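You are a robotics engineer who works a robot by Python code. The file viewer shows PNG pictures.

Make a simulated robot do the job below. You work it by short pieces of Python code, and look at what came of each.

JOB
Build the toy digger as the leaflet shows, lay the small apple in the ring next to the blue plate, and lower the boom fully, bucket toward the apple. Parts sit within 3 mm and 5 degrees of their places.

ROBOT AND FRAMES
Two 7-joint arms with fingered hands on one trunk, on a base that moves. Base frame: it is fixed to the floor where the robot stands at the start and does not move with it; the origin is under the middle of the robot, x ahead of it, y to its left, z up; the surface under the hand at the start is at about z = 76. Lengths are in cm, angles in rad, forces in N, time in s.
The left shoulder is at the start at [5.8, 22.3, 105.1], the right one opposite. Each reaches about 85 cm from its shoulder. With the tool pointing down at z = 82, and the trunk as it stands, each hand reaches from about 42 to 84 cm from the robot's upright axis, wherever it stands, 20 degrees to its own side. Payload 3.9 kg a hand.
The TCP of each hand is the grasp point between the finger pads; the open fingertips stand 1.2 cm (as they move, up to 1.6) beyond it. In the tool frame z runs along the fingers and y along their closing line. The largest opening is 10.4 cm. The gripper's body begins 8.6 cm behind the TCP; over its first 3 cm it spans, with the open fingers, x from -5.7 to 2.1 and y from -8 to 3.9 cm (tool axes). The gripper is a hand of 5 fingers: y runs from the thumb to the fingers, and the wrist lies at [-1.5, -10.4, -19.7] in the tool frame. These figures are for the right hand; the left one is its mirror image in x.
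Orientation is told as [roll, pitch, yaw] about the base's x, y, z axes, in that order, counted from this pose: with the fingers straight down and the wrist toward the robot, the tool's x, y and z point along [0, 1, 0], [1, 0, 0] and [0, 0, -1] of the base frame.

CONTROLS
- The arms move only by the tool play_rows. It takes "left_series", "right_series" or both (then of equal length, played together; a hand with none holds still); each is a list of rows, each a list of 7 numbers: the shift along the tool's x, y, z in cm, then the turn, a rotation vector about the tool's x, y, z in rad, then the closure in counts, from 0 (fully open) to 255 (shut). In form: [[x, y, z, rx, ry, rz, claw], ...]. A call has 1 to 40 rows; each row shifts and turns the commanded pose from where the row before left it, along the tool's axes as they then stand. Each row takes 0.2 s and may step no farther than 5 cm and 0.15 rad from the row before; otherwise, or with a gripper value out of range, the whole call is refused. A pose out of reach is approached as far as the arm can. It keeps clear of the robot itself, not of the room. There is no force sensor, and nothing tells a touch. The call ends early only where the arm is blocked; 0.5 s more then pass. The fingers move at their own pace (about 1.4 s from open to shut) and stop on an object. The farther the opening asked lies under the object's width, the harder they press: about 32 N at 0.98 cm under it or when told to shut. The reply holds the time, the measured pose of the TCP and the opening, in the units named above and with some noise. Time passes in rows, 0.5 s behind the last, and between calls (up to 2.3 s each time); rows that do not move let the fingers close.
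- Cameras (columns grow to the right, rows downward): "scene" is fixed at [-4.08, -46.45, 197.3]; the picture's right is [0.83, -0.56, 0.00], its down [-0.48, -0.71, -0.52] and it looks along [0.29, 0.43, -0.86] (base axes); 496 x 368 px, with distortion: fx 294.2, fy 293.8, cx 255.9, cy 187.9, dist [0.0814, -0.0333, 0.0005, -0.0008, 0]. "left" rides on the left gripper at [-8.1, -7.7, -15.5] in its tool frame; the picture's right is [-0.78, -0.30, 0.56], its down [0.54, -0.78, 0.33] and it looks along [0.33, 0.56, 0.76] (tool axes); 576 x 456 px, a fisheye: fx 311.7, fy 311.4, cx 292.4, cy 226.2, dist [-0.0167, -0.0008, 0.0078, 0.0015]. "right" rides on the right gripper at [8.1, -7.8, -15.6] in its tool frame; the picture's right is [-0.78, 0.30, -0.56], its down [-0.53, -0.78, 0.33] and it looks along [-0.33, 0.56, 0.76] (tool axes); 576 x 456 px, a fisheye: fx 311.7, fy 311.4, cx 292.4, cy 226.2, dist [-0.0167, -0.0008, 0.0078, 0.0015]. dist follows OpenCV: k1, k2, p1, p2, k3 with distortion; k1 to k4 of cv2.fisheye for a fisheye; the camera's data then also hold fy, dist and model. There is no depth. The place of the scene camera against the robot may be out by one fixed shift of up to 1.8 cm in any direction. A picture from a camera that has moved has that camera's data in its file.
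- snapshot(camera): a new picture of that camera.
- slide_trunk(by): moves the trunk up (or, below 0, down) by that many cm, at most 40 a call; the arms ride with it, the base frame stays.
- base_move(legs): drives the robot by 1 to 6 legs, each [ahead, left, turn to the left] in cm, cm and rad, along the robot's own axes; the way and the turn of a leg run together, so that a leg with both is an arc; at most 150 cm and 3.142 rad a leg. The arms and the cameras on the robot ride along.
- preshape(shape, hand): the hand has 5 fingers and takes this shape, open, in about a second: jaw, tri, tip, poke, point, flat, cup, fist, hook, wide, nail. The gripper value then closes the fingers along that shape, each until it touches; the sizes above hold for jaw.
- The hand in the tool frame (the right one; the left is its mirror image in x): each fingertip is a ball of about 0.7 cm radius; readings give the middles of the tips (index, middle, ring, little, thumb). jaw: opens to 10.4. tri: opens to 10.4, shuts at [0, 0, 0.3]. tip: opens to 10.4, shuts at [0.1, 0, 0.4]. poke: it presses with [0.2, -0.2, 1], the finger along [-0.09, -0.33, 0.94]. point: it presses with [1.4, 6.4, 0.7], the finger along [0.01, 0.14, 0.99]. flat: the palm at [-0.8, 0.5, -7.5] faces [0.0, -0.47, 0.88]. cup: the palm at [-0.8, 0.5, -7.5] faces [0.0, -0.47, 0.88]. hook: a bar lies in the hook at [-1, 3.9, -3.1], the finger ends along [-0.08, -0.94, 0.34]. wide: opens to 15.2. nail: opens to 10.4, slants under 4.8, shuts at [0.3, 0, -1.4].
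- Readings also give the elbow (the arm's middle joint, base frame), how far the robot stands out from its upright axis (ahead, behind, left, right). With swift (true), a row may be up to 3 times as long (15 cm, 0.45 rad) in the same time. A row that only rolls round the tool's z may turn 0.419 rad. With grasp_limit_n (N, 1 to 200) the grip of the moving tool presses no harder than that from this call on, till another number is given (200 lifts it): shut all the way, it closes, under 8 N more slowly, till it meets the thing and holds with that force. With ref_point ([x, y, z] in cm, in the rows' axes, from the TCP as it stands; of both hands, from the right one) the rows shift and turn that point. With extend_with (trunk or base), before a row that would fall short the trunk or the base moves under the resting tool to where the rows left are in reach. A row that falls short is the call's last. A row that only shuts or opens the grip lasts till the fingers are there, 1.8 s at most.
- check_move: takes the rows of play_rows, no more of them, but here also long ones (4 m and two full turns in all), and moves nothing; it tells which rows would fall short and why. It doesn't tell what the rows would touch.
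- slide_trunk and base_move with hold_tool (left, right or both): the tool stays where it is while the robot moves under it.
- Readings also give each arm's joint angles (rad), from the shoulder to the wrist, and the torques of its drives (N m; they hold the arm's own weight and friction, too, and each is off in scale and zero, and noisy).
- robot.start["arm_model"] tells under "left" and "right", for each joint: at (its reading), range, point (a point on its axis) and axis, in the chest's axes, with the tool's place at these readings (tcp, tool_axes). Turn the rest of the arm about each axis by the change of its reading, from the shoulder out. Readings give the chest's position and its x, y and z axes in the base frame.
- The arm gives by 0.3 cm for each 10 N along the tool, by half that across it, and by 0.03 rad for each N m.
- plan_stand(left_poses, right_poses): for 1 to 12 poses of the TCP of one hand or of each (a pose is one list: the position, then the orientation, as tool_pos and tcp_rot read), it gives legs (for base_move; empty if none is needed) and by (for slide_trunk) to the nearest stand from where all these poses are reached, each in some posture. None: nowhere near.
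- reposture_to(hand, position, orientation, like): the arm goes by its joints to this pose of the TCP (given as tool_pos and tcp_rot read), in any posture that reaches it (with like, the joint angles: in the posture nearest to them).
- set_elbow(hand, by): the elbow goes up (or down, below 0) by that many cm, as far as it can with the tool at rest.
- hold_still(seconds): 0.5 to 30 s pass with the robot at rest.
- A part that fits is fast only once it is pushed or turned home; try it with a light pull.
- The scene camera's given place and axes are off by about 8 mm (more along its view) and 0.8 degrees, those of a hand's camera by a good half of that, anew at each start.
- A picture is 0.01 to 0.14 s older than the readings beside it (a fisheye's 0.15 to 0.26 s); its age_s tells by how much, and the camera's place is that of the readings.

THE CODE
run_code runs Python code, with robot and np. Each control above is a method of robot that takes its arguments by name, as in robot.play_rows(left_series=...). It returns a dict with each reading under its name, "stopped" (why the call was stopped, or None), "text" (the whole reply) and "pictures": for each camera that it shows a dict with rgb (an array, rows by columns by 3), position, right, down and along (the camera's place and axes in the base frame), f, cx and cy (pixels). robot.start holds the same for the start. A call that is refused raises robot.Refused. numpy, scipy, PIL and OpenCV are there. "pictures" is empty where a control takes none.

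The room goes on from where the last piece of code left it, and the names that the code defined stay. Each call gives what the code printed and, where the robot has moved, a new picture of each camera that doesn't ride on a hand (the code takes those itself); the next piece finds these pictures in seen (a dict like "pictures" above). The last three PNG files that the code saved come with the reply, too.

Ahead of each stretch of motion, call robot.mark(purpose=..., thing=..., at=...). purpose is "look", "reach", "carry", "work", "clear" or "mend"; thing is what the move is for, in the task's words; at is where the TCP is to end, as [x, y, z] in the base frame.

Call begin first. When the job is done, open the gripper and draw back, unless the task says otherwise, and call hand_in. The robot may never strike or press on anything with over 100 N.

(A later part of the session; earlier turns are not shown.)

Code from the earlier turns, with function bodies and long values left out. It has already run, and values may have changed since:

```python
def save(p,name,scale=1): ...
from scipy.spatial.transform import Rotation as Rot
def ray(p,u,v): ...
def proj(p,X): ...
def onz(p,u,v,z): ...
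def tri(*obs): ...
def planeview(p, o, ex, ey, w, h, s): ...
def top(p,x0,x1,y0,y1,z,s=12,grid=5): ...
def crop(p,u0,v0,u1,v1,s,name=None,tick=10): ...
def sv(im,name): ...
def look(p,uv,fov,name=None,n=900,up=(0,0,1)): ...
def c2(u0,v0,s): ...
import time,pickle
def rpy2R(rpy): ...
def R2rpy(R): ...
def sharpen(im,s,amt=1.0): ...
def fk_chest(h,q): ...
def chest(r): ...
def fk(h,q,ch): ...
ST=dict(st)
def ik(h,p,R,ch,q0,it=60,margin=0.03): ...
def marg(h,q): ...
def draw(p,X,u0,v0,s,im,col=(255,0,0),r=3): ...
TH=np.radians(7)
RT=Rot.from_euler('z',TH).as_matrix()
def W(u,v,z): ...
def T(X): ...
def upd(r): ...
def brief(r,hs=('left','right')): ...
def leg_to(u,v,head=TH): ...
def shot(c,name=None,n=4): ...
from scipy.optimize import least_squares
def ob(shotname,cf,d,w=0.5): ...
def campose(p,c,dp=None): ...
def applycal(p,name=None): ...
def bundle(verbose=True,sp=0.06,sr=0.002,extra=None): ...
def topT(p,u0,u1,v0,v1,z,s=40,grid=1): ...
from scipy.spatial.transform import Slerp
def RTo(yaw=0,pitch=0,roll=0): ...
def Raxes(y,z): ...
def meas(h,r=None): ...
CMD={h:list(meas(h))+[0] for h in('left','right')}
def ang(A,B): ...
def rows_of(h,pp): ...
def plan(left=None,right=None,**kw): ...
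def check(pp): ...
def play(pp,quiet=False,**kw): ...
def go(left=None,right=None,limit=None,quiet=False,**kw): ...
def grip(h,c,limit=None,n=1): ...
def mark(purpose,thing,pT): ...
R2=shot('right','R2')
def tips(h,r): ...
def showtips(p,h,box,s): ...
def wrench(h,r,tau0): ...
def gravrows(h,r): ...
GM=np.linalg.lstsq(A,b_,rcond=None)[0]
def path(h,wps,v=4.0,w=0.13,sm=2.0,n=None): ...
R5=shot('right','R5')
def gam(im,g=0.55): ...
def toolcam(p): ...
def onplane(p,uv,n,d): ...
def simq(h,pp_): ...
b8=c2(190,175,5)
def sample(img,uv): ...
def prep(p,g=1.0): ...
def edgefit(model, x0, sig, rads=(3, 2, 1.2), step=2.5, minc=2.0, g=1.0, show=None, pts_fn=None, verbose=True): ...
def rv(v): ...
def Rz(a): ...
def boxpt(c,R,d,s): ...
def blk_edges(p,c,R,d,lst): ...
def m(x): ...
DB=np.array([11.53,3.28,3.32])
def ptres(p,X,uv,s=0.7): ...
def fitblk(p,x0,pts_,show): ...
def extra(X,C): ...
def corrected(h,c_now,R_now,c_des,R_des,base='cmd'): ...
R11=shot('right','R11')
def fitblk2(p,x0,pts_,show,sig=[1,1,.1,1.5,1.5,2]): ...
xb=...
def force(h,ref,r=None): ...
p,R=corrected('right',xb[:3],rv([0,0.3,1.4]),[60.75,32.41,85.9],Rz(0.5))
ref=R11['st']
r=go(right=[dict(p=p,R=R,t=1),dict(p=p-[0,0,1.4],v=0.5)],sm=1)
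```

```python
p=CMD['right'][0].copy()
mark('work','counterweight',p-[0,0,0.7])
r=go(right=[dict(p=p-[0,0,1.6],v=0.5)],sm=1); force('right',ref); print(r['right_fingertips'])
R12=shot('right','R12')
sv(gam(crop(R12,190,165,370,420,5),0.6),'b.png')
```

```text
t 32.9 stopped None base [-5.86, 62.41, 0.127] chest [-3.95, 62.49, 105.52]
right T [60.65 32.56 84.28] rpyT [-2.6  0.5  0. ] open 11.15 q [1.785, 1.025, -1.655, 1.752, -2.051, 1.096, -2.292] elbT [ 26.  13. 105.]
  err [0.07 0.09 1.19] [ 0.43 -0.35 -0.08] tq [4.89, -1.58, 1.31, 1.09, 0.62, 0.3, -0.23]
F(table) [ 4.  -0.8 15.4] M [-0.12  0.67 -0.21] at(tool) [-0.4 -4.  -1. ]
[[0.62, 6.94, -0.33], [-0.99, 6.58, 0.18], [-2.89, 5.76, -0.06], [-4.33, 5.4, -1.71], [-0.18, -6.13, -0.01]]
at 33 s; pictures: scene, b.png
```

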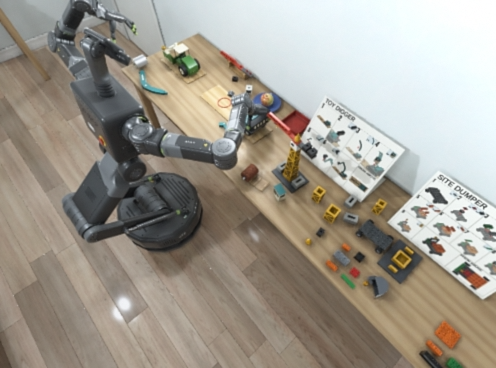

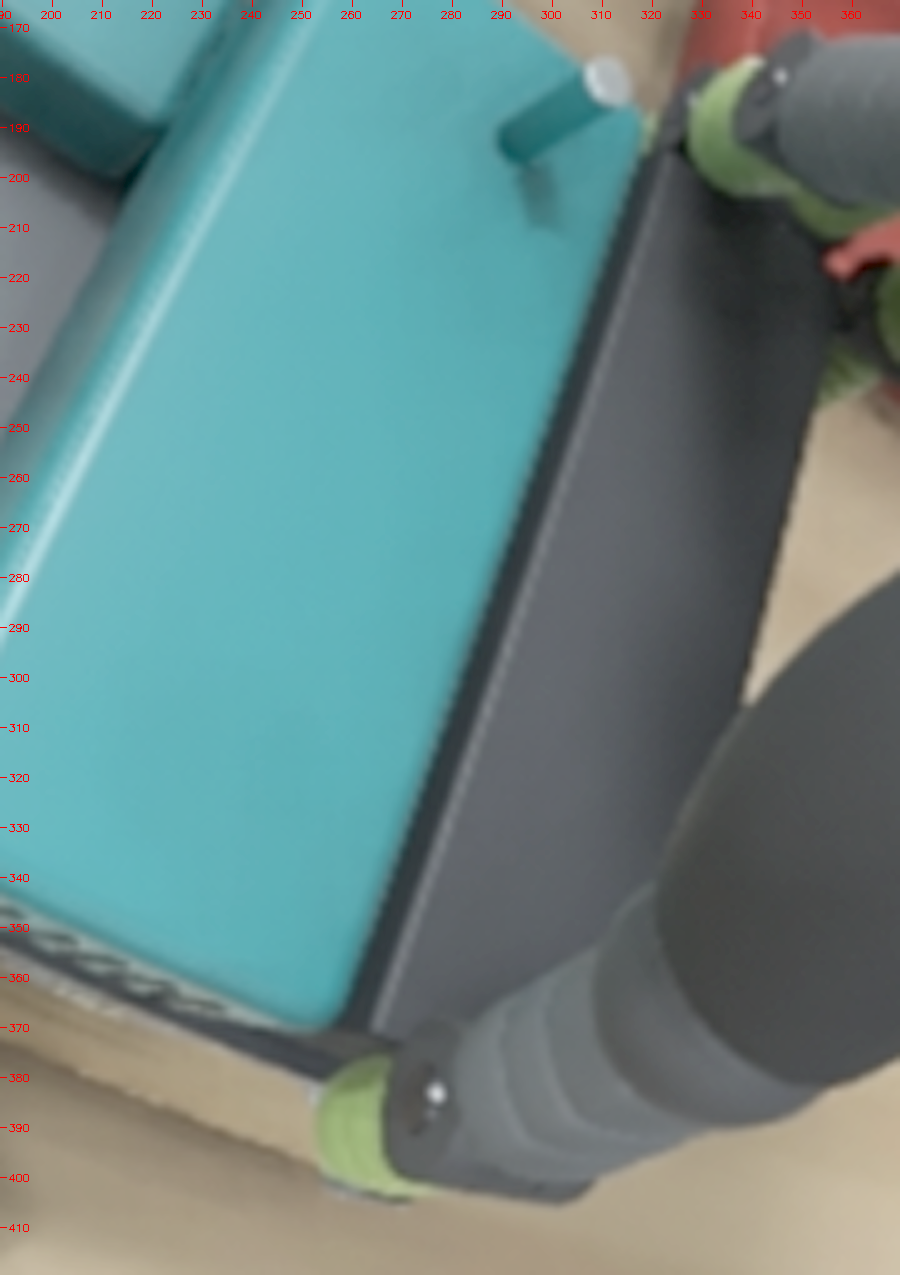

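```python
p=CMD['right'][0].copy()
r=go(right=[dict(p=[p[0],p[1],84.8],v=0.6)],sm=1); force('right',ref); print(r['right_fingertips'])
R13=shot('right','R13')
sv(np.hstack([gam(topT(p_,53,69,30,38,85.45,70,0.5),0.6) for p_ in (R12,R13)]),'a.png')
```

```text
t 34.2 stopped None base [-5.86, 62.41, 0.127] chest [-3.79, 62.56, 105.46]
right T [60.64 32.53 84.88] rpyT [-2.8  0.6  0.1] open 11.1 q [1.799, 1.03, -1.646, 1.761, -2.04, 1.115, -2.302] elbT [ 26.  13. 106.]
  err [0.06 0.06 0.08] [ 0.2  -0.24 -0.02] tq [14.05, -0.9, 6.97, 0.39, -0.19, -0.03, -0.12]
F(table) [ 4.5  0.5 -2.2] M [-0.02 -0.08 -0.05] at(tool) [ 1.2 -0.8  1.3]
[[0.62, 6.94, -0.33], [-1.02, 6.42, 0.18], [-2.89, 5.76, -0.06], [-4.33, 5.4, -1.71], [-0.08, -6.2, 0.04]]
at 34 s; pictures: scene, a.png
```

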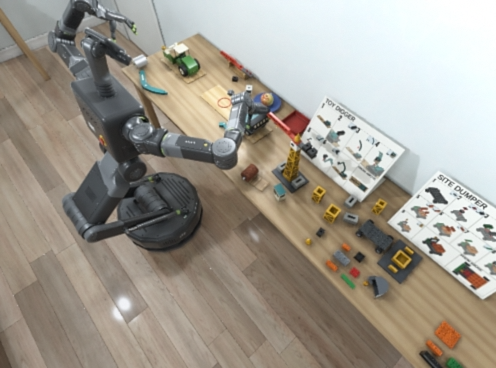

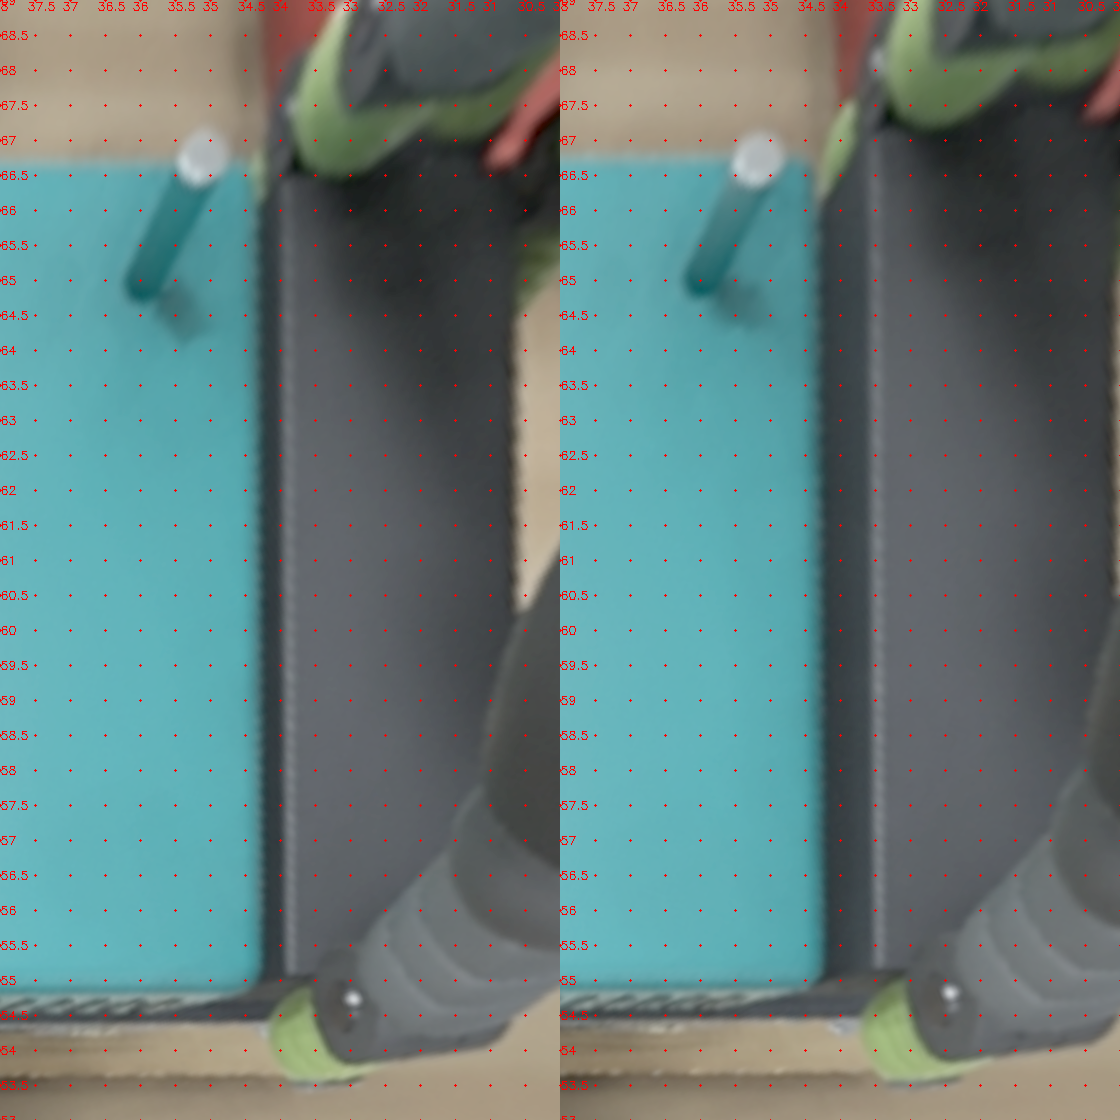

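```python
p=CMD['right'][0].copy()
r=go(right=[dict(p=[p[0]+0.03,p[1],82.1],R=rv([0,0.5,0])@CMD['right'][1],v=0.7)],sm=1); force('right',ref); print(r['right_fingertips'])
R14=shot('right','R14')
sv(np.hstack([gam(topT(p_,53,69,30,38,85.45,70,0.5),0.6) for p_ in (R12,R14)]),'a.png')
```

```text
t 35.5 stopped None base [-5.87, 62.4, 0.127] chest [-4.13, 62.55, 105.42]
right T [60.71 32.88 84.08] rpyT [-2.8  0.3 -0.1] open 11.08 q [1.775, 1.019, -1.646, 1.747, -2.059, 1.096, -2.292] elbT [ 27.  13. 105.]
  err [0.1  0.4  1.98] [ 0.2  -1.08 -0.25] tq [-2.32, -4.01, -4.62, 1.2, 1.69, 0.5, -0.3]
F(table) [-2.9 -4.4 31. ] M [ 0.04 -0.16 -0.26] at(tool) [ 0.   0.6 -0.1]
[[0.47, 6.99, -0.24], [-1.1, 6.56, 0.08], [-2.89, 5.76, -0.06], [-4.33, 5.4, -1.71], [-0.35, -6.04, -0.06]]
at 36 s; pictures: scene, a.png
```

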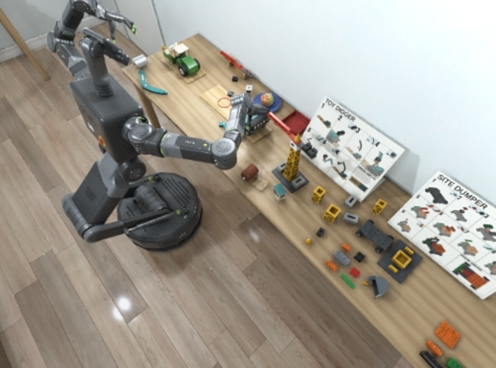

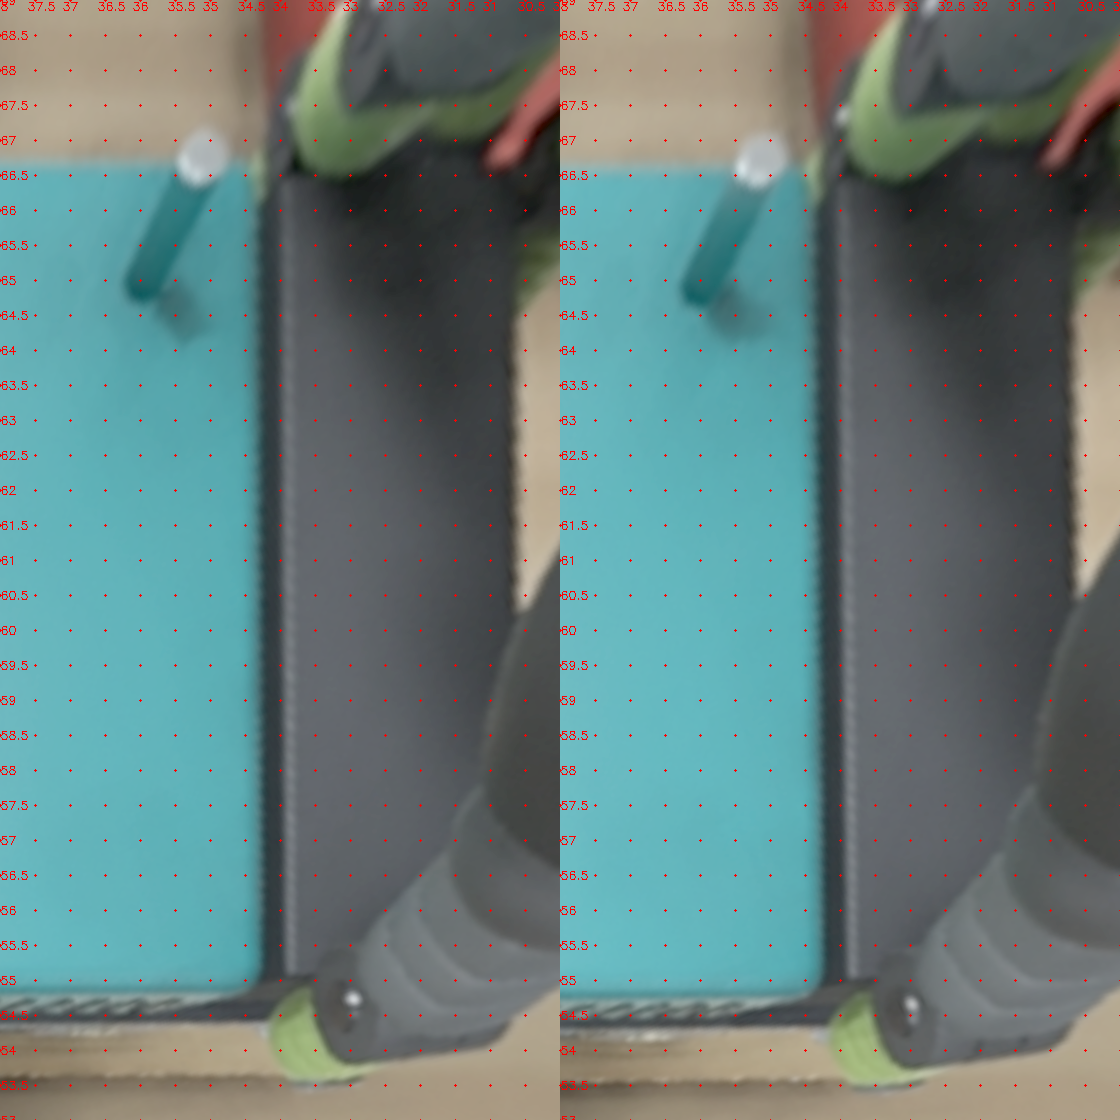

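```python
sv(topT(R2,30,44,85,115,77.5,45,1),'a.png')
sv(np.hstack([topT(p_,35,43,85,94,77.5,70,0.5) for p_ in (R2,R5)]),'b.png')
crop(R5,130,90,230,190,10,'c.png',5)
```

```text
at 36 s; pictures: a.png, b.png, c.png
```

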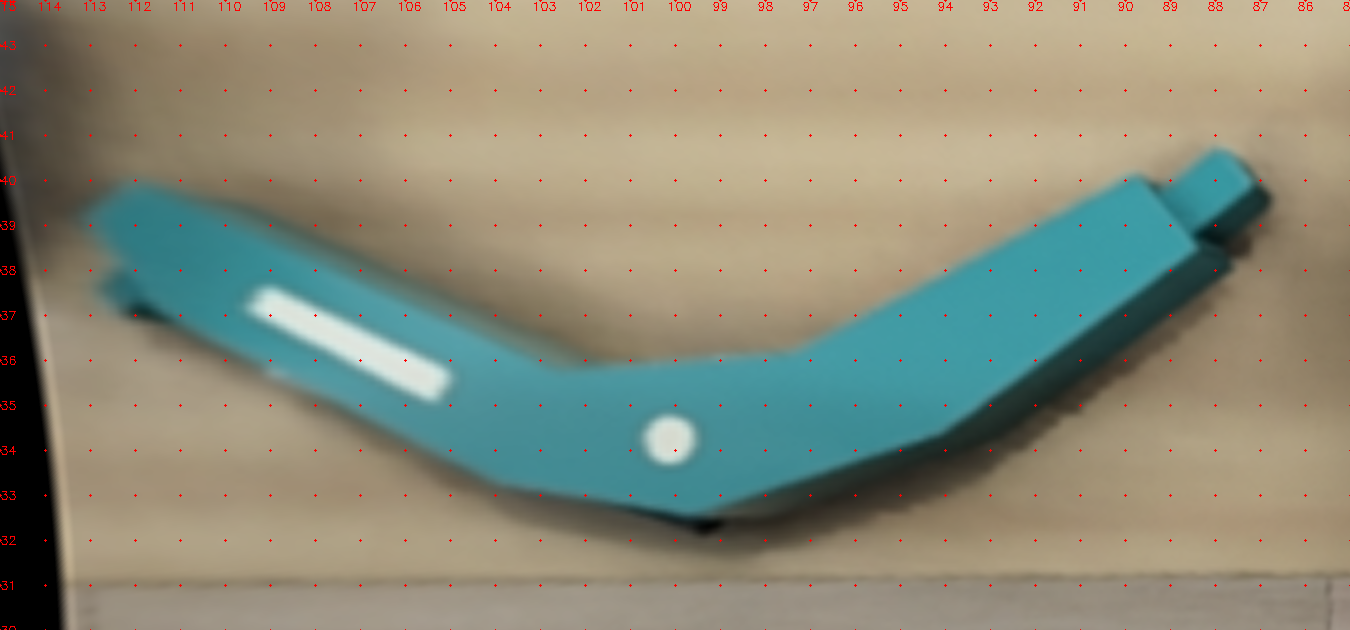

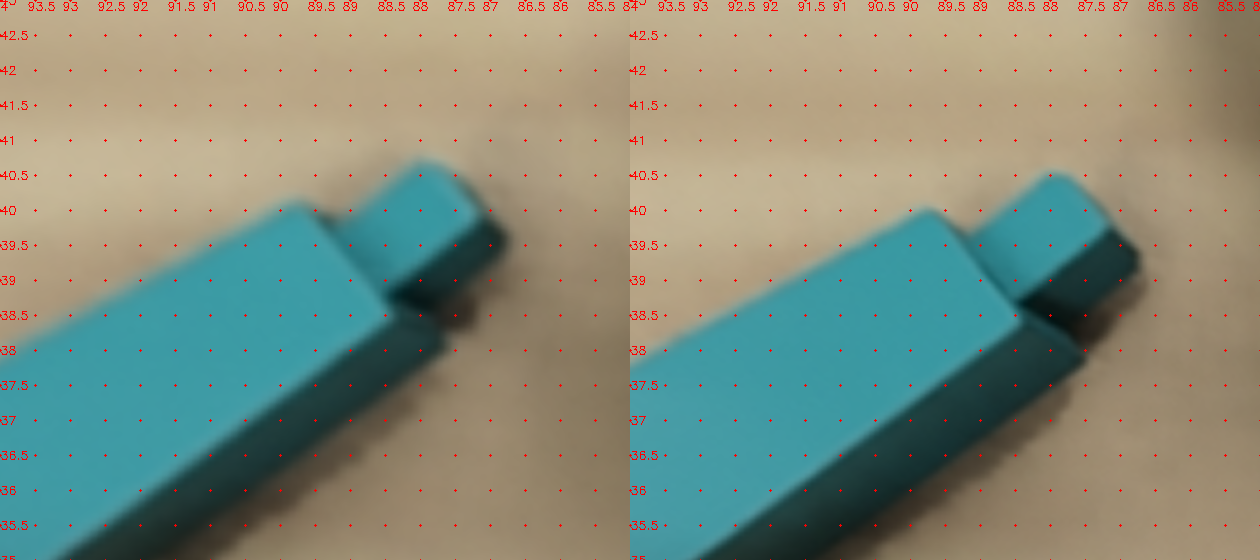

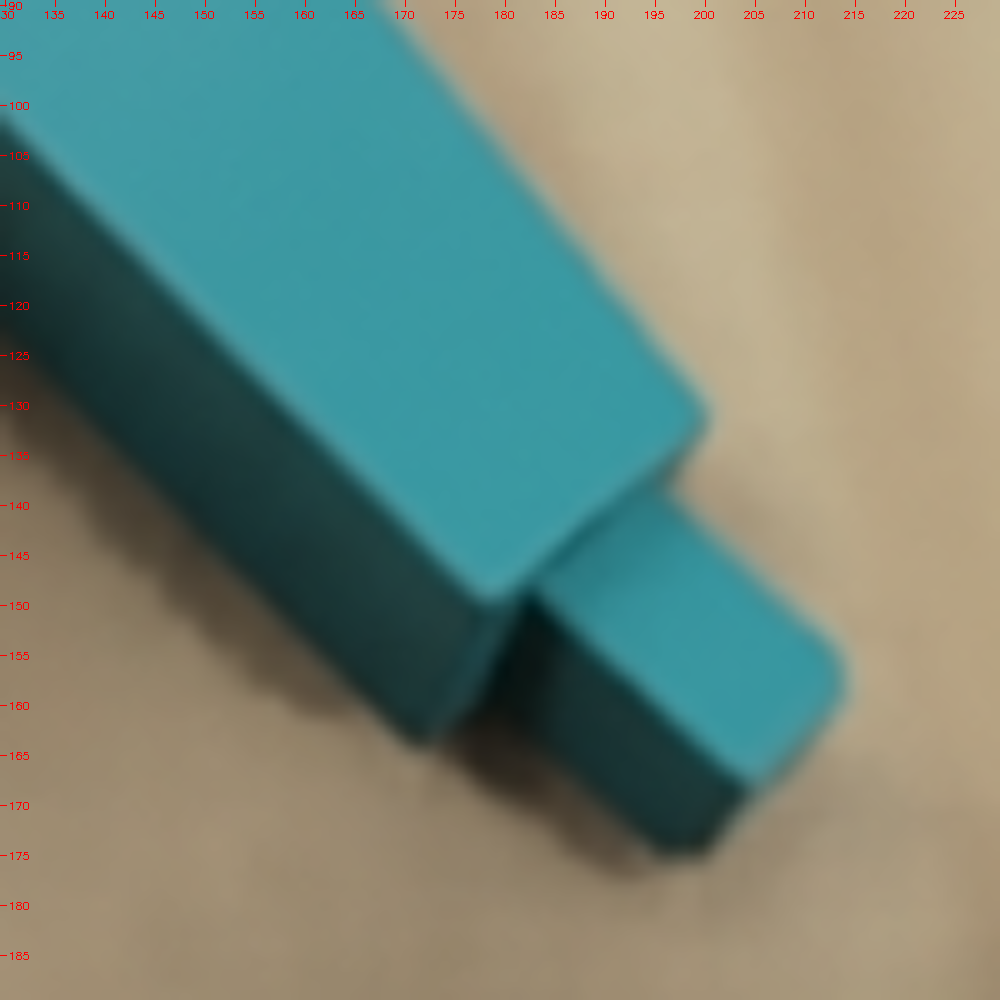

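```python
def Tm(p,R): M=np.eye(4);M[:3,:3]=R;M[:3,3]=p;return M
def inv(M): return np.linalg.inv(M)
fb=np.array([0.778,0.629,0]);lb=np.array([0,0,-1.]);hb=np.cross(fb,lb)
B0=Tm([39.33,89.07,76.63],np.stack([fb,lb,hb],1))       # boom frame (f,l,h) lying
GR=inv(B0)@Tm([36.0,94.4,77.2],RTo(28))                   # right grasp in boom frame
GL=Tm([3.0,0,13.0],Raxes([0,-1,0],[0,0,-1]))              # left grasp in boom frame
RUP=np.stack([[0,1,0],[-1,0,0],[0,0,1.]],1)
BF=Tm([60.74,43.6,86.67],Rz(0.3)@RUP)
def simseq(h,poses,q=None,ch=None,n=12,start=None):
    q=np.array(ST[h+'_joint angles']) if q is None else q; ch=ch or chest(ST); cur=start if start is not None else Tm(*CMD[h][:2])
    for M in poses:
        sl=Slerp([0,1],Rot.from_matrix([cur[:3,:3],M[:3,:3]])); mm=9;ee=0;q0=q.copy()
        for t in np.linspace(0,1,n+1)[1:]:
            q,e=ik(h,RT@(cur[:3,3]*(1-t)+M[:3,3]*t),RT@sl(t).as_matrix(),ch,q); mm=min(mm,marg(h,q).min());ee=max(ee,e)
        pts_=T(fk(h,q,ch)[2]); print(h,'tcp',M[:3,3].round(0),'q',q.round(2),'marg %.2f err %.3f dq %.2f'%(mm,ee,np.abs(q-q0).max()),'elb',pts_[3].round(0),'wr',pts_[5].round(0)); cur=M
    return q
def tz(M,d): return M@Tm([0,0,d],np.eye(3))
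def up(M,d): return Tm([0,0,d],np.eye(3))@M
for yaw,roll,pos in((25,35,[47,66,100]),(15,30,[47,62,100]),(30,45,[48,62,100])):
    HR=Tm(pos,Rz(yaw-11)@rv([roll,0,0])@RTo(0)); BH=HR@inv(GR); HL=BH@GL
    print(yaw,roll)
    simseq('right',[Tm([58,36,95],RTo(0)),up(B0@GR,8),B0@GR,up(B0@GR,10),HR,tz(HR,-8)])
    simseq('left',[Tm([0,25,3],np.eye(3))@tz(HL,-8),tz(HL,-8),HL,up(BF@GL,5),BF@GL])
```

```text
25 35
right tcp [58. 36. 95.] q [ 1.96  1.   -1.55  1.83 -1.88  1.31 -2.28] marg 0.69 err 0.000 dq 0.22 elb [ 26.  14. 109.] wr [ 48.  35. 115.]
right tcp [36. 94. 85.] q [ 1.75 -0.37 -1.54  1.42 -2.19  1.54 -1.56] marg 0.03 err 0.411 dq 1.37 elb [ 37.  54. 105.] wr [ 32.  84. 106.]
right tcp [36. 94. 77.] q [ 1.24 -0.37 -1.45  1.39 -2.66  1.74 -1.79] marg 0.03 err 0.469 dq 0.51 elb [34. 54. 91.] wr [32. 84. 96.]
right tcp [36. 94. 87.] q [ 1.48 -0.37 -1.3   1.52 -2.49  1.72 -1.81] marg 0.03 err 0.462 dq 0.24 elb [36. 54. 98.] wr [ 31.  82. 107.]
right tcp [ 47.  66. 100.] q [ 1.82  0.63 -1.3   2.06 -1.84  1.1  -1.65] marg 0.03 err 0.172 dq 1.00 elb [ 35.  22. 107.] wr [ 40.  51. 115.]
right tcp [ 48.  62. 107.] q [ 1.91  0.71 -1.2   1.97 -1.61  1.17 -1.83] marg 0.46 err 0.000 dq 0.23 elb [ 33.  20. 110.] wr [ 41.  47. 122.]
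left tcp [ 43. 103. 111.] q [ 0.78  0.98  0.46  1.48  2.3  -1.63 -0.79] marg 0.21 err 0.000 dq 1.43 elb [ 19. 112.  92.] wr [ 36. 124. 114.]
left tcp [ 43.  78. 108.] q [ 0.71  0.77  0.12  2.19  1.9  -1.03 -0.44] marg 0.32 err 0.000 dq 0.72 elb [ 21. 108.  86.] wr [ 36.  99. 111.]
left tcp [ 46.  72. 104.] q [ 0.71  0.65 -0.09  2.18  1.71 -0.93 -0.48] marg 0.32 err 0.000 dq 0.22 elb [ 22. 104.  84.] wr [ 39.  93. 106.]
left tcp [ 61.  47. 105.] q [ 1.89 -0.37 -0.95  0.78  0.67 -1.72  0.93] marg 0.03 err 0.000 dq 1.41 elb [ 37.  71. 111.] wr [ 50.  48. 124.]
left tcp [ 61.  47. 100.] q [ 1.77 -0.33 -1.    0.91  0.64 -1.71  0.99] marg 0.03 err 0.000 dq 0.13 elb [ 38.  73. 107.] wr [ 50.  48. 119.]
15 30
right tcp [58. 36. 95.] q [ 1.96  1.   -1.55  1.83 -1.88  1.31 -2.28] marg 0.69 err 0.000 dq 0.22 elb [ 26.  14. 109.] wr [ 48.  35. 115.]
right tcp [36. 94. 85.] q [ 1.75 -0.37 -1.54  1.42 -2.19  1.54 -1.56] marg 0.03 err 0.411 dq 1.37 elb [ 37.  54. 105.] wr [ 32.  84. 106.]
right tcp [36. 94. 77.] q [ 1.24 -0.37 -1.45  1.39 -2.66  1.74 -1.79] marg 0.03 err 0.469 dq 0.51 elb [34. 54. 91.] wr [32. 84. 96.]
right tcp [36. 94. 87.] q [ 1.48 -0.37 -1.3   1.52 -2.49  1.72 -1.81] marg 0.03 err 0.462 dq 0.24 elb [36. 54. 98.] wr [ 31.  82. 107.]
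right tcp [ 47.  62. 100.] q [ 1.65  0.61 -1.06  2.15 -1.98  1.45 -1.57] marg 0.03 err 0.118 dq 0.98 elb [ 35.  23. 103.] wr [ 37.  50. 116.]
right tcp [ 47.  58. 107.] q [ 1.77  0.68 -0.94  2.06 -1.77  1.52 -1.68] marg 0.37 err 0.000 dq 0.20 elb [ 34.  21. 107.] wr [ 38.  46. 123.]
left tcp [ 45. 100. 110.] q [ 0.89  0.89  0.31  1.38  2.37 -1.67 -0.86] marg 0.22 err 0.000 dq 1.50 elb [ 22. 110.  91.] wr [ 42. 122. 111.]
left tcp [ 45.  75. 107.] q [ 0.77  0.62  0.01  2.03  2.01 -1.09 -0.64] marg 0.39 err 0.000 dq 0.65 elb [ 24. 104.  84.] wr [ 42.  97. 108.]
left tcp [ 47.  68. 103.] q [ 0.76  0.49 -0.17  2.03  1.85 -0.99 -0.7 ] marg 0.48 err 0.000 dq 0.18 elb [ 25. 100.  82.] wr [ 44.  90. 104.]
left tcp [ 61.  47. 105.] q [ 1.89 -0.37 -0.95  0.78  0.67 -1.72  0.93] marg 0.03 err 0.000 dq 1.63 elb [ 37.  71. 111.] wr [ 50.  48. 124.]
left tcp [ 61.  47. 100.] q [ 1.77 -0.33 -1.    0.91  0.64 -1.71  0.99] marg 0.03 err 0.000 dq 0.13 elb [ 38.  73. 107.] wr [ 50.  48. 119.]
30 45
right tcp [58. 36. 95.] q [ 1.96  1.   -1.55  1.83 -1.88  1.31 -2.28] marg 0.69 err 0.000 dq 0.22 elb [ 26.  14. 109.] wr [ 48.  35. 115.]
right tcp [36. 94. 85.] q [ 1.75 -0.37 -1.54  1.42 -2.19  1.54 -1.56] marg 0.03 err 0.411 dq 1.37 elb [ 37.  54. 105.] wr [ 32.  84. 106.]
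right tcp [36. 94. 77.] q [ 1.24 -0.37 -1.45  1.39 -2.66  1.74 -1.79] marg 0.03 err 0.469 dq 0.51 elb [34. 54. 91.] wr [32. 84. 96.]
right tcp [36. 94. 87.] q [ 1.48 -0.37 -1.3   1.52 -2.49  1.72 -1.81] marg 0.03 err 0.462 dq 0.24 elb [36. 54. 98.] wr [ 31.  82. 107.]
right tcp [ 48.  62. 100.] q [ 1.92  0.84 -1.53  2.03 -1.53  0.72 -1.93] marg 0.03 err 0.098 dq 1.21 elb [ 30.  17. 109.] wr [ 43.  44. 113.]
right tcp [ 50.  57. 106.] q [ 1.97  0.92 -1.42  1.9  -1.26  0.87 -2.18] marg 0.49 err 0.000 dq 0.27 elb [ 28.  15. 110.] wr [ 45.  39. 119.]
left tcp [ 44.  97. 113.] q [ 0.7   1.28  0.24  1.7   2.41 -1.29 -0.79] marg 0.22 err 0.000 dq 1.43 elb [ 13. 116.  98.] wr [ 35. 117. 120.]
left tcp [ 44.  72. 110.] q [ 1.27  1.07 -0.53  2.26  1.72 -0.75 -0.07] marg 0.26 err 0.000 dq 0.78 elb [ 23. 113.  99.] wr [ 35.  92. 117.]
left tcp [ 47.  67. 105.] q [ 1.21  0.91 -0.69  2.23  1.44 -0.67 -0.02] marg 0.26 err 0.000 dq 0.28 elb [ 26. 110.  96.] wr [ 38.  87. 111.]
left tcp [ 61.  47. 105.] q [ 1.95 -0.34 -1.09  0.78  0.84 -1.67  0.98] marg 0.06 err 0.000 dq 1.45 elb [ 37.  72. 112.] wr [ 50.  48. 124.]
left tcp [ 61.  47. 100.] q [ 1.84 -0.29 -1.15  0.91  0.8  -1.65  1.06] marg 0.07 err 0.000 dq 0.13 elb [ 38.  74. 109.] wr [ 50.  48. 119.]
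at 36 s; pictures: none, as the robot has not moved
```

```python
# option A: left picks the upper limb, right takes the lower limb from above
xa=np.array([0.872,0,0.49]);ya=np.array([0.49,0,-0.872])
GLa=Tm([8.6,-0.55,16.1],Raxes(ya,[0,1,0])); GRa=Tm([1.9,0,10],Raxes([0,-1,0],[0,0,-1]))
qLp=simseq('left',[up(B0@GLa,8),B0@GLa,up(B0@GLa,12)]); qRf=simseq('right',[up(BF@GRa,6)])
ch=chest(ST)
def track(h,q,A,B,n=6):
    sl=Slerp([0,1],Rot.from_matrix([A[:3,:3],B[:3,:3]]));mm=9;ee=0
    for t in np.linspace(0,1,n+1)[1:]:
        q,e=ik(h,RT@(A[:3,3]*(1-t)+B[:3,3]*t),RT@sl(t).as_matrix(),ch,q,it=12); mm=min(mm,marg(h,q).min());ee=max(ee,e)
        if e>0.05: break
    return q,mm,ee
rng=np.random.default_rng(0);res_=[];t0=time.time()
while time.time()-t0<50:
    Rr=Rz(rng.uniform(0,130))@rv([0,rng.uniform(-80,20),0])@rv([rng.uniform(-50,50),0,0])@RTo(0)
    HR=Tm([rng.uniform(38,55),rng.uniform(52,80),rng.uniform(95,112)],Rr);HL=HR@inv(GRa)@GLa
    ql,ml,el=track('left',qLp,up(B0@GLa,12),HL)
    if el>0.01: continue
    qr,mr,er=track('right',qRf,up(BF@GRa,6),HR)
    if er>0.01: continue
    res_.append((np.abs(ql-qLp).max()+np.abs(qr-qRf).max()+0.2*(np.abs(ql-qLp).sum()+np.abs(qr-qRf).sum()),ml,mr,HR,ql,qr))
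res_.sort(key=lambda x:x[0]);print(len(res_))
for c_,ml,mr,HR,ql,qr in res_[:8]:
    HL=HR@inv(GRa)@GLa
    print(round(c_,2),round(ml,2),round(mr,2),HR[:3,3].round(0),np.degrees(R2rpy(HR[:3,:3])).round(0),np.degrees(R2rpy(HL[:3,:3])).round(0),'ql',ql.round(1),'qr',qr.round(1),T(fk('left',ql,ch)[2][[3,5]]).round(0).tolist(),T(fk('right',qr,ch)[2][[3,5]]).round(0).tolist())
```

```text
left tcp [ 36. 107.  85.] q [ 0.02  0.82  0.83  2.14  1.31 -1.78 -0.29] marg 0.11 err 0.000 dq 0.93 elb [  5. 110.  84.] wr [ 27. 112. 105.]
left tcp [ 36. 107.  77.] q [-0.09  0.66  0.77  2.11  1.17 -1.64 -0.46] marg 0.24 err 0.000 dq 0.17 elb [  2. 106.  80.] wr [ 27. 112.  97.]
left tcp [ 36. 107.  89.] q [ 0.09  0.91  0.84  2.13  1.39 -1.83 -0.21] marg 0.17 err 0.000 dq 0.26 elb [  7. 111.  86.] wr [ 27. 112. 109.]
right tcp [ 61.  45. 103.] q [ 2.07  0.69 -1.5   1.62 -1.81  1.46 -2.21] marg 0.55 err 0.000 dq 0.36 elb [ 33.  21. 114.] wr [ 50.  44. 122.]
200
3.76 0.03 0.2 [ 41.  70. 106.] [-32.  -8.  28.] [-19.  82.  10.] ql [-0.7  2.4  1.   1.6  2.8 -1.8  1.2] qr [ 2.4 -0.  -1.5  1.9 -1.8  1.8 -1.9] [[27.0, 106.0, 121.0], [52.0, 88.0, 121.0]] [[33.0, 43.0, 125.0], [25.0, 72.0, 122.0]]
3.9 0.13 0.12 [ 40.  75. 106.] [-47. -32.  43.] [-26.  54.  11.] ql [-0.1  2.3  0.5  1.9  2.7 -1.4  1.1] qr [ 2.4 -0.2 -1.6  2.  -2.3  1.9 -1.7] [[14.0, 109.0, 126.0], [40.0, 93.0, 125.0]] [[32.0, 49.0, 125.0], [19.0, 73.0, 113.0]]
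3.9 0.07 0.41 [55. 61. 99.] [-47.   4.  49.] [-101.   72.  -52.] ql [ 1.3  0.5 -0.7  1.4  2.  -1.8  1.7] qr [ 2.2  0.3 -1.7  1.9 -2.2  1.5 -2.6] [[34.0, 98.0, 92.0], [58.0, 85.0, 106.0]] [[37.0, 32.0, 118.0], [38.0, 62.0, 114.0]]
3.97 0.03 0.27 [ 43.  75. 110.] [-35. -29.  35.] [-10.  61.  23.] ql [-0.2  2.5  0.5  1.6  2.8 -1.7  1. ] qr [ 2.4 -0.1 -1.5  1.9 -2.1  1.7 -1.8] [[19.0, 103.0, 130.0], [47.0, 91.0, 130.0]] [[33.0, 45.0, 125.0], [23.0, 73.0, 120.0]]
4.0 0.03 0.35 [51. 53. 99.] [-39.  14.  35.] [-147.   73. -111.] ql [ 1.4  0.3 -1.   1.1  2.3 -1.9  1.6] qr [ 2.2  0.4 -1.6  1.9 -1.9  1.7 -2.6] [[38.0, 92.0, 96.0], [62.0, 75.0, 104.0]] [[35.0, 28.0, 118.0], [40.0, 58.0, 117.0]]
4.06 0.03 0.28 [ 39.  67. 108.] [-24. -20.  37.] [13. 70. 51.] ql [-0.5  2.4  1.   1.7  2.8 -1.7  1.6] qr [ 2.4  0.2 -1.4  2.2 -1.9  1.7 -1.8] [[24.0, 104.0, 125.0], [45.0, 83.0, 127.0]] [[33.0, 34.0, 124.0], [22.0, 62.0, 122.0]]
4.09 0.14 0.03 [ 40.  71. 106.] [-47. -38.  39.] [-22.  49.  11.] ql [-0.1  2.4  0.6  2.   2.7 -1.3  1.1] qr [ 2.5 -0.2 -1.7  2.2 -2.2  2.  -1.5] [[16.0, 106.0, 128.0], [40.0, 88.0, 125.0]] [[31.0, 48.0, 126.0], [18.0, 70.0, 111.0]]
4.09 0.03 0.09 [ 43.  71. 103.] [-32. -14.  17.] [-11.  76.   5.] ql [-0.7  2.5  1.   1.4  2.7 -1.9  0.9] qr [ 2.3 -0.1 -1.6  1.8 -1.9  1.9 -1.7] [[30.0, 102.0, 121.0], [56.0, 86.0, 120.0]] [[34.0, 47.0, 123.0], [26.0, 76.0, 118.0]]
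at 36 s; pictures: none, as the robot has not moved
```

```python
def chv(dv,du=0,dz=0): c=chest(ST); return (c[0]+W(du,dv,dz),c[1])
def sh(M,du=0,dv=0,dz=0): return Tm([du,dv,dz],np.eye(3))@M
DV=23
HR=Tm([48,85,100],Rz(19)@rv([42,0,0])@RTo(0)); BH=HR@inv(GR); HL=BH@GL
Lwait=sh(tz(HL,-8),0,20,3); Rpre=up(B0@GR,10)
qr=simseq('right',[Tm([59,34,95],RTo(0)),sh(Rpre,0,-DV)])
ql=simseq('left',[sh(Lwait,0,-DV)])
qr=simseq('right',[B0@GR,up(B0@GR,10),HR,tz(HR,-7),Tm([40,65,100],RTo(10))],q=qr,ch=chv(DV),start=Rpre)
ql=simseq('left',[tz(HL,-8),HL,sh(up(BF@GL,6),0,42)],q=ql,ch=chv(DV),start=Lwait)
ql=simseq('left',[BF@GL],q=ql,ch=chv(DV-42),start=up(BF@GL,6))
print(np.degrees(R2rpy(Lwait[:3,:3])))
```

```text
right tcp [59. 34. 95.] q [ 1.96  1.02 -1.55  1.77 -1.87  1.29 -2.35] marg 0.65 err 0.000 dq 0.19 elb [ 26.  13. 109.] wr [ 49.  33. 115.]
right tcp [36. 71. 87.] q [ 1.88  0.14 -1.6   2.2  -2.11  1.5  -1.52] marg 0.25 err 0.000 dq 0.88 elb [ 40.  38. 109.] wr [ 27.  65. 107.]
left tcp [ 44.  93. 113.] q [ 0.67  1.17  0.29  1.86  2.3  -1.2  -0.67] marg 0.23 err 0.000 dq 1.31 elb [ 15. 115.  95.] wr [ 35. 112. 118.]
right tcp [36. 94. 77.] q [ 1.7   0.11 -1.83  2.17 -2.4   1.43 -1.44] marg 0.31 err 0.000 dq 0.29 elb [ 40.  61. 103.] wr [27. 88. 97.]
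right tcp [36. 94. 87.] q [ 1.88  0.14 -1.6   2.2  -2.11  1.5  -1.52] marg 0.31 err 0.000 dq 0.29 elb [ 40.  61. 109.] wr [ 27.  88. 107.]
right tcp [ 48.  85. 100.] q [ 1.71  0.79 -1.23  2.03 -1.64  0.95 -1.93] marg 0.29 err 0.000 dq 0.65 elb [ 32.  41. 105.] wr [ 43.  68. 114.]
right tcp [ 50.  81. 105.] q [ 1.77  0.85 -1.15  1.92 -1.44  1.05 -2.1 ] marg 0.49 err 0.000 dq 0.21 elb [ 30.  40. 106.] wr [ 44.  64. 119.]
right tcp [ 40.  65. 100.] q [ 2.02  1.14 -1.23  2.39 -1.63  1.59 -2.06] marg 0.13 err 0.000 dq 0.54 elb [ 22.  34. 110.] wr [ 30.  62. 120.]
left tcp [ 44.  96. 110.] q [ 1.12  1.06 -0.41  2.28  1.72 -0.72 -0.11] marg 0.23 err 0.000 dq 0.70 elb [ 22. 136.  97.] wr [ 35. 115. 115.]
left tcp [ 47.  91. 104.] q [ 1.09  0.89 -0.6   2.24  1.43 -0.66 -0.06] marg 0.23 err 0.000 dq 0.29 elb [ 25. 132.  93.] wr [ 38. 110. 110.]
left tcp [ 61.  89. 106.] q [ 1.82  0.21 -1.01  1.4   0.94 -1.84  0.94] marg 0.17 err 0.000 dq 1.18 elb [ 39. 113. 109.] wr [ 50.  90. 125.]
left tcp [ 61.  47. 100.] q [ 1.71  0.25 -1.05  1.51  0.88 -1.78  1.  ] marg 0.17 err 0.000 dq 0.12 elb [ 39.  72. 105.] wr [ 50.  48. 119.]
[ 10.9549603 -48.        -71.       ]
at 36 s; pictures: none, as the robot has not moved
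```

```python
p=CMD['right'][0].copy()
mark('clear','counterweight',[59.5,34,93])
pp=plan(right=[dict(p=[p[0],p[1],84.05],v=1.0),dict(c=10,t=4),dict(p=[p[0],p[1],88],v=1.6),dict(p=[59,35,94],R=RTo(3),v=3.5)],sm=1.5)
print([x[2] for x in pp['right']])
r=play(pp); print(r['right_fingertips'])
R15=shot('right','R15'); save(R15,'a.png',2)
```

```text
[90, 90, 90, 10, 10, 10, 10, 10, 10, 10, 10, 10]
t 40.2 stopped None base [-5.86, 62.41, 0.127] chest [-3.95, 62.49, 105.87]
right T [59.16 34.97 94.01] rpyT [ 0.1 -0.2  3.4] open 14.6 q [1.915, 1.028, -1.538, 1.799, -1.874, 1.246, -2.374] elbT [ 26.  13. 109.]
  err [ 0.16 -0.03  0.01] [ 0.07 -0.17  0.37] tq [12.57, -1.69, 6.74, -0.73, -0.61, -0.58, -0.09]
[[0.65, 7.89, -1.17], [-1.06, 8.0, -1.14], [-2.78, 8.03, -1.4], [-4.52, 7.42, -3.39], [0.01, -7.99, -1.2]]
at 40 s; pictures: scene, a.png
```

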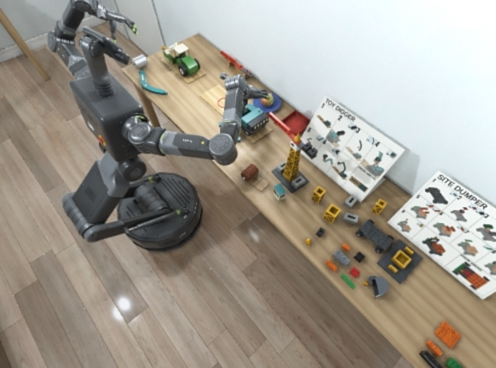

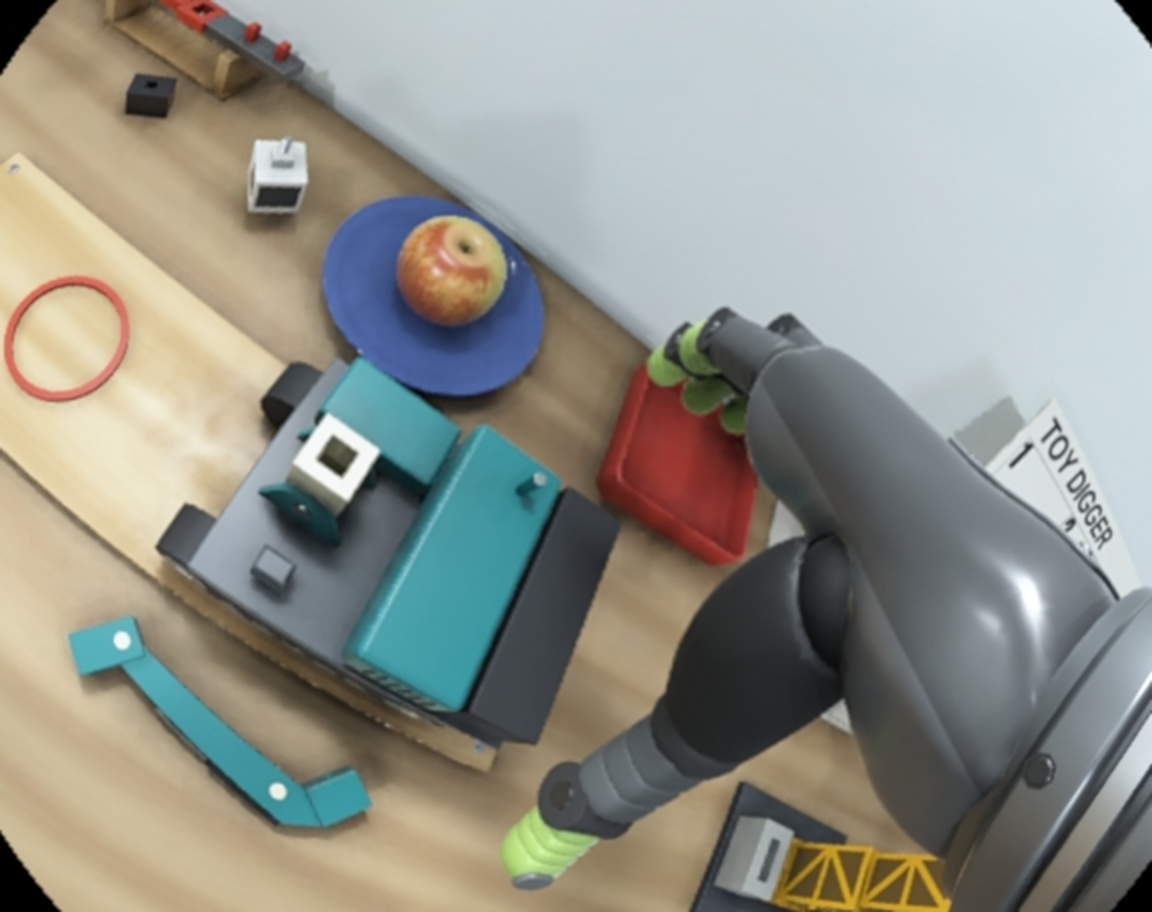

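```python
def wp(M,**k): return dict(p=M[:3,3],R=M[:3,:3],**k)
def drive(u,v,head=TH):
    old=np.array(ST['robot x, y, heading']); r=upd(robot.base_move(legs=[leg_to(u,v,head)])); new=np.array(r['robot x, y, heading'])
    Dw=Tm([new[0],new[1],0],Rz(np.degrees(new[2])))@inv(Tm([old[0],old[1],0],Rz(np.degrees(old[2])))); RT4=Tm([0,0,0],RT); D=RT4.T@Dw@RT4
    for h in CMD:
        M=D@Tm(*CMD[h][:2]); CMD[h][:2]=M[:3,3],M[:3,:3]
        p,R=meas(h); print(h,'cmd-meas',(CMD[h][0]-p).round(2),np.degrees(ang(R,CMD[h][1])).round(2))
    print('base T',T([new[0],new[1],0]).round(2),np.degrees(new[2]-TH).round(2),r['stopped']); return r
mark('reach','boom',(B0@GR)[:3,3])
upd(robot.preshape(shape='jaw',hand='right')); CMD['right'][2]=0
pp=plan(right=[wp(sh(Rpre,0,-DV),c=80)],left=[wp(sh(Lwait,0,-DV))],sm=2.5)
check(pp)
r=play(pp)
b0=T([*ST['robot x, y, heading'][:2],0])
r=drive(b0[0],b0[1]+DV)
R16=shot('right','R16');L16=shot('left','L16'); save(R16,'a.png',2);save(L16,'b.png',2)
```

```text
[14, 14] every row is in reach
left fingertips at the last pose, as now bent (base frame): [[33.3, 93.3, 116.7], [34.7, 94.1, 116.9], [36.0, 95.3, 117.5], [36.2, 97.4, 118.7], [30.3, 100.8, 108.2]]
right fingertips at the last pose, as now bent (base frame): [[31.5, 79.2, 86.9], [32.5, 77.8, 86.8], [33.8, 76.7, 87.4], [34.3, 75.2, 89.2], [22.0, 71.9, 87.1]]
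t 45.1 stopped None base [-5.86, 62.41, 0.127] chest [-3.8, 62.69, 105.74]
left T [ 43.63  92.67 112.65] rpyT [ 10.9 -48.  -71.1] open 10.37 q [0.693, 1.114, 0.326, 1.883, 2.246, -1.241, -0.62] elbT [ 16. 115.  94.]
right T [36.   71.37 86.95] rpyT [-0.1  0.2 27.9] open 7.23 q [1.866, 0.14, -1.599, 2.218, -2.121, 1.515, -1.506] elbT [ 40.  38. 109.]
  err [-0.06  0.02  0.08] [-0.03  0.04 -0.17] tq [6.97, 11.6, 4.28, 1.15, 0.37, 1.0, 0.15]
  err [-0.   -0.03 -0.25] [-0.18  0.1  -0.11] tq [12.59, 0.15, 6.04, -0.78, -0.77, 0.11, -0.11]
left cmd-meas [ 0.57 -0.07 -0.05] 0.04
right cmd-meas [ 0.42 -0.18  0.03] 0.25
base T [ 2.11 85.38  0.  ] -0.07 None
at 48 s; pictures: scene, a.png, b.png
```

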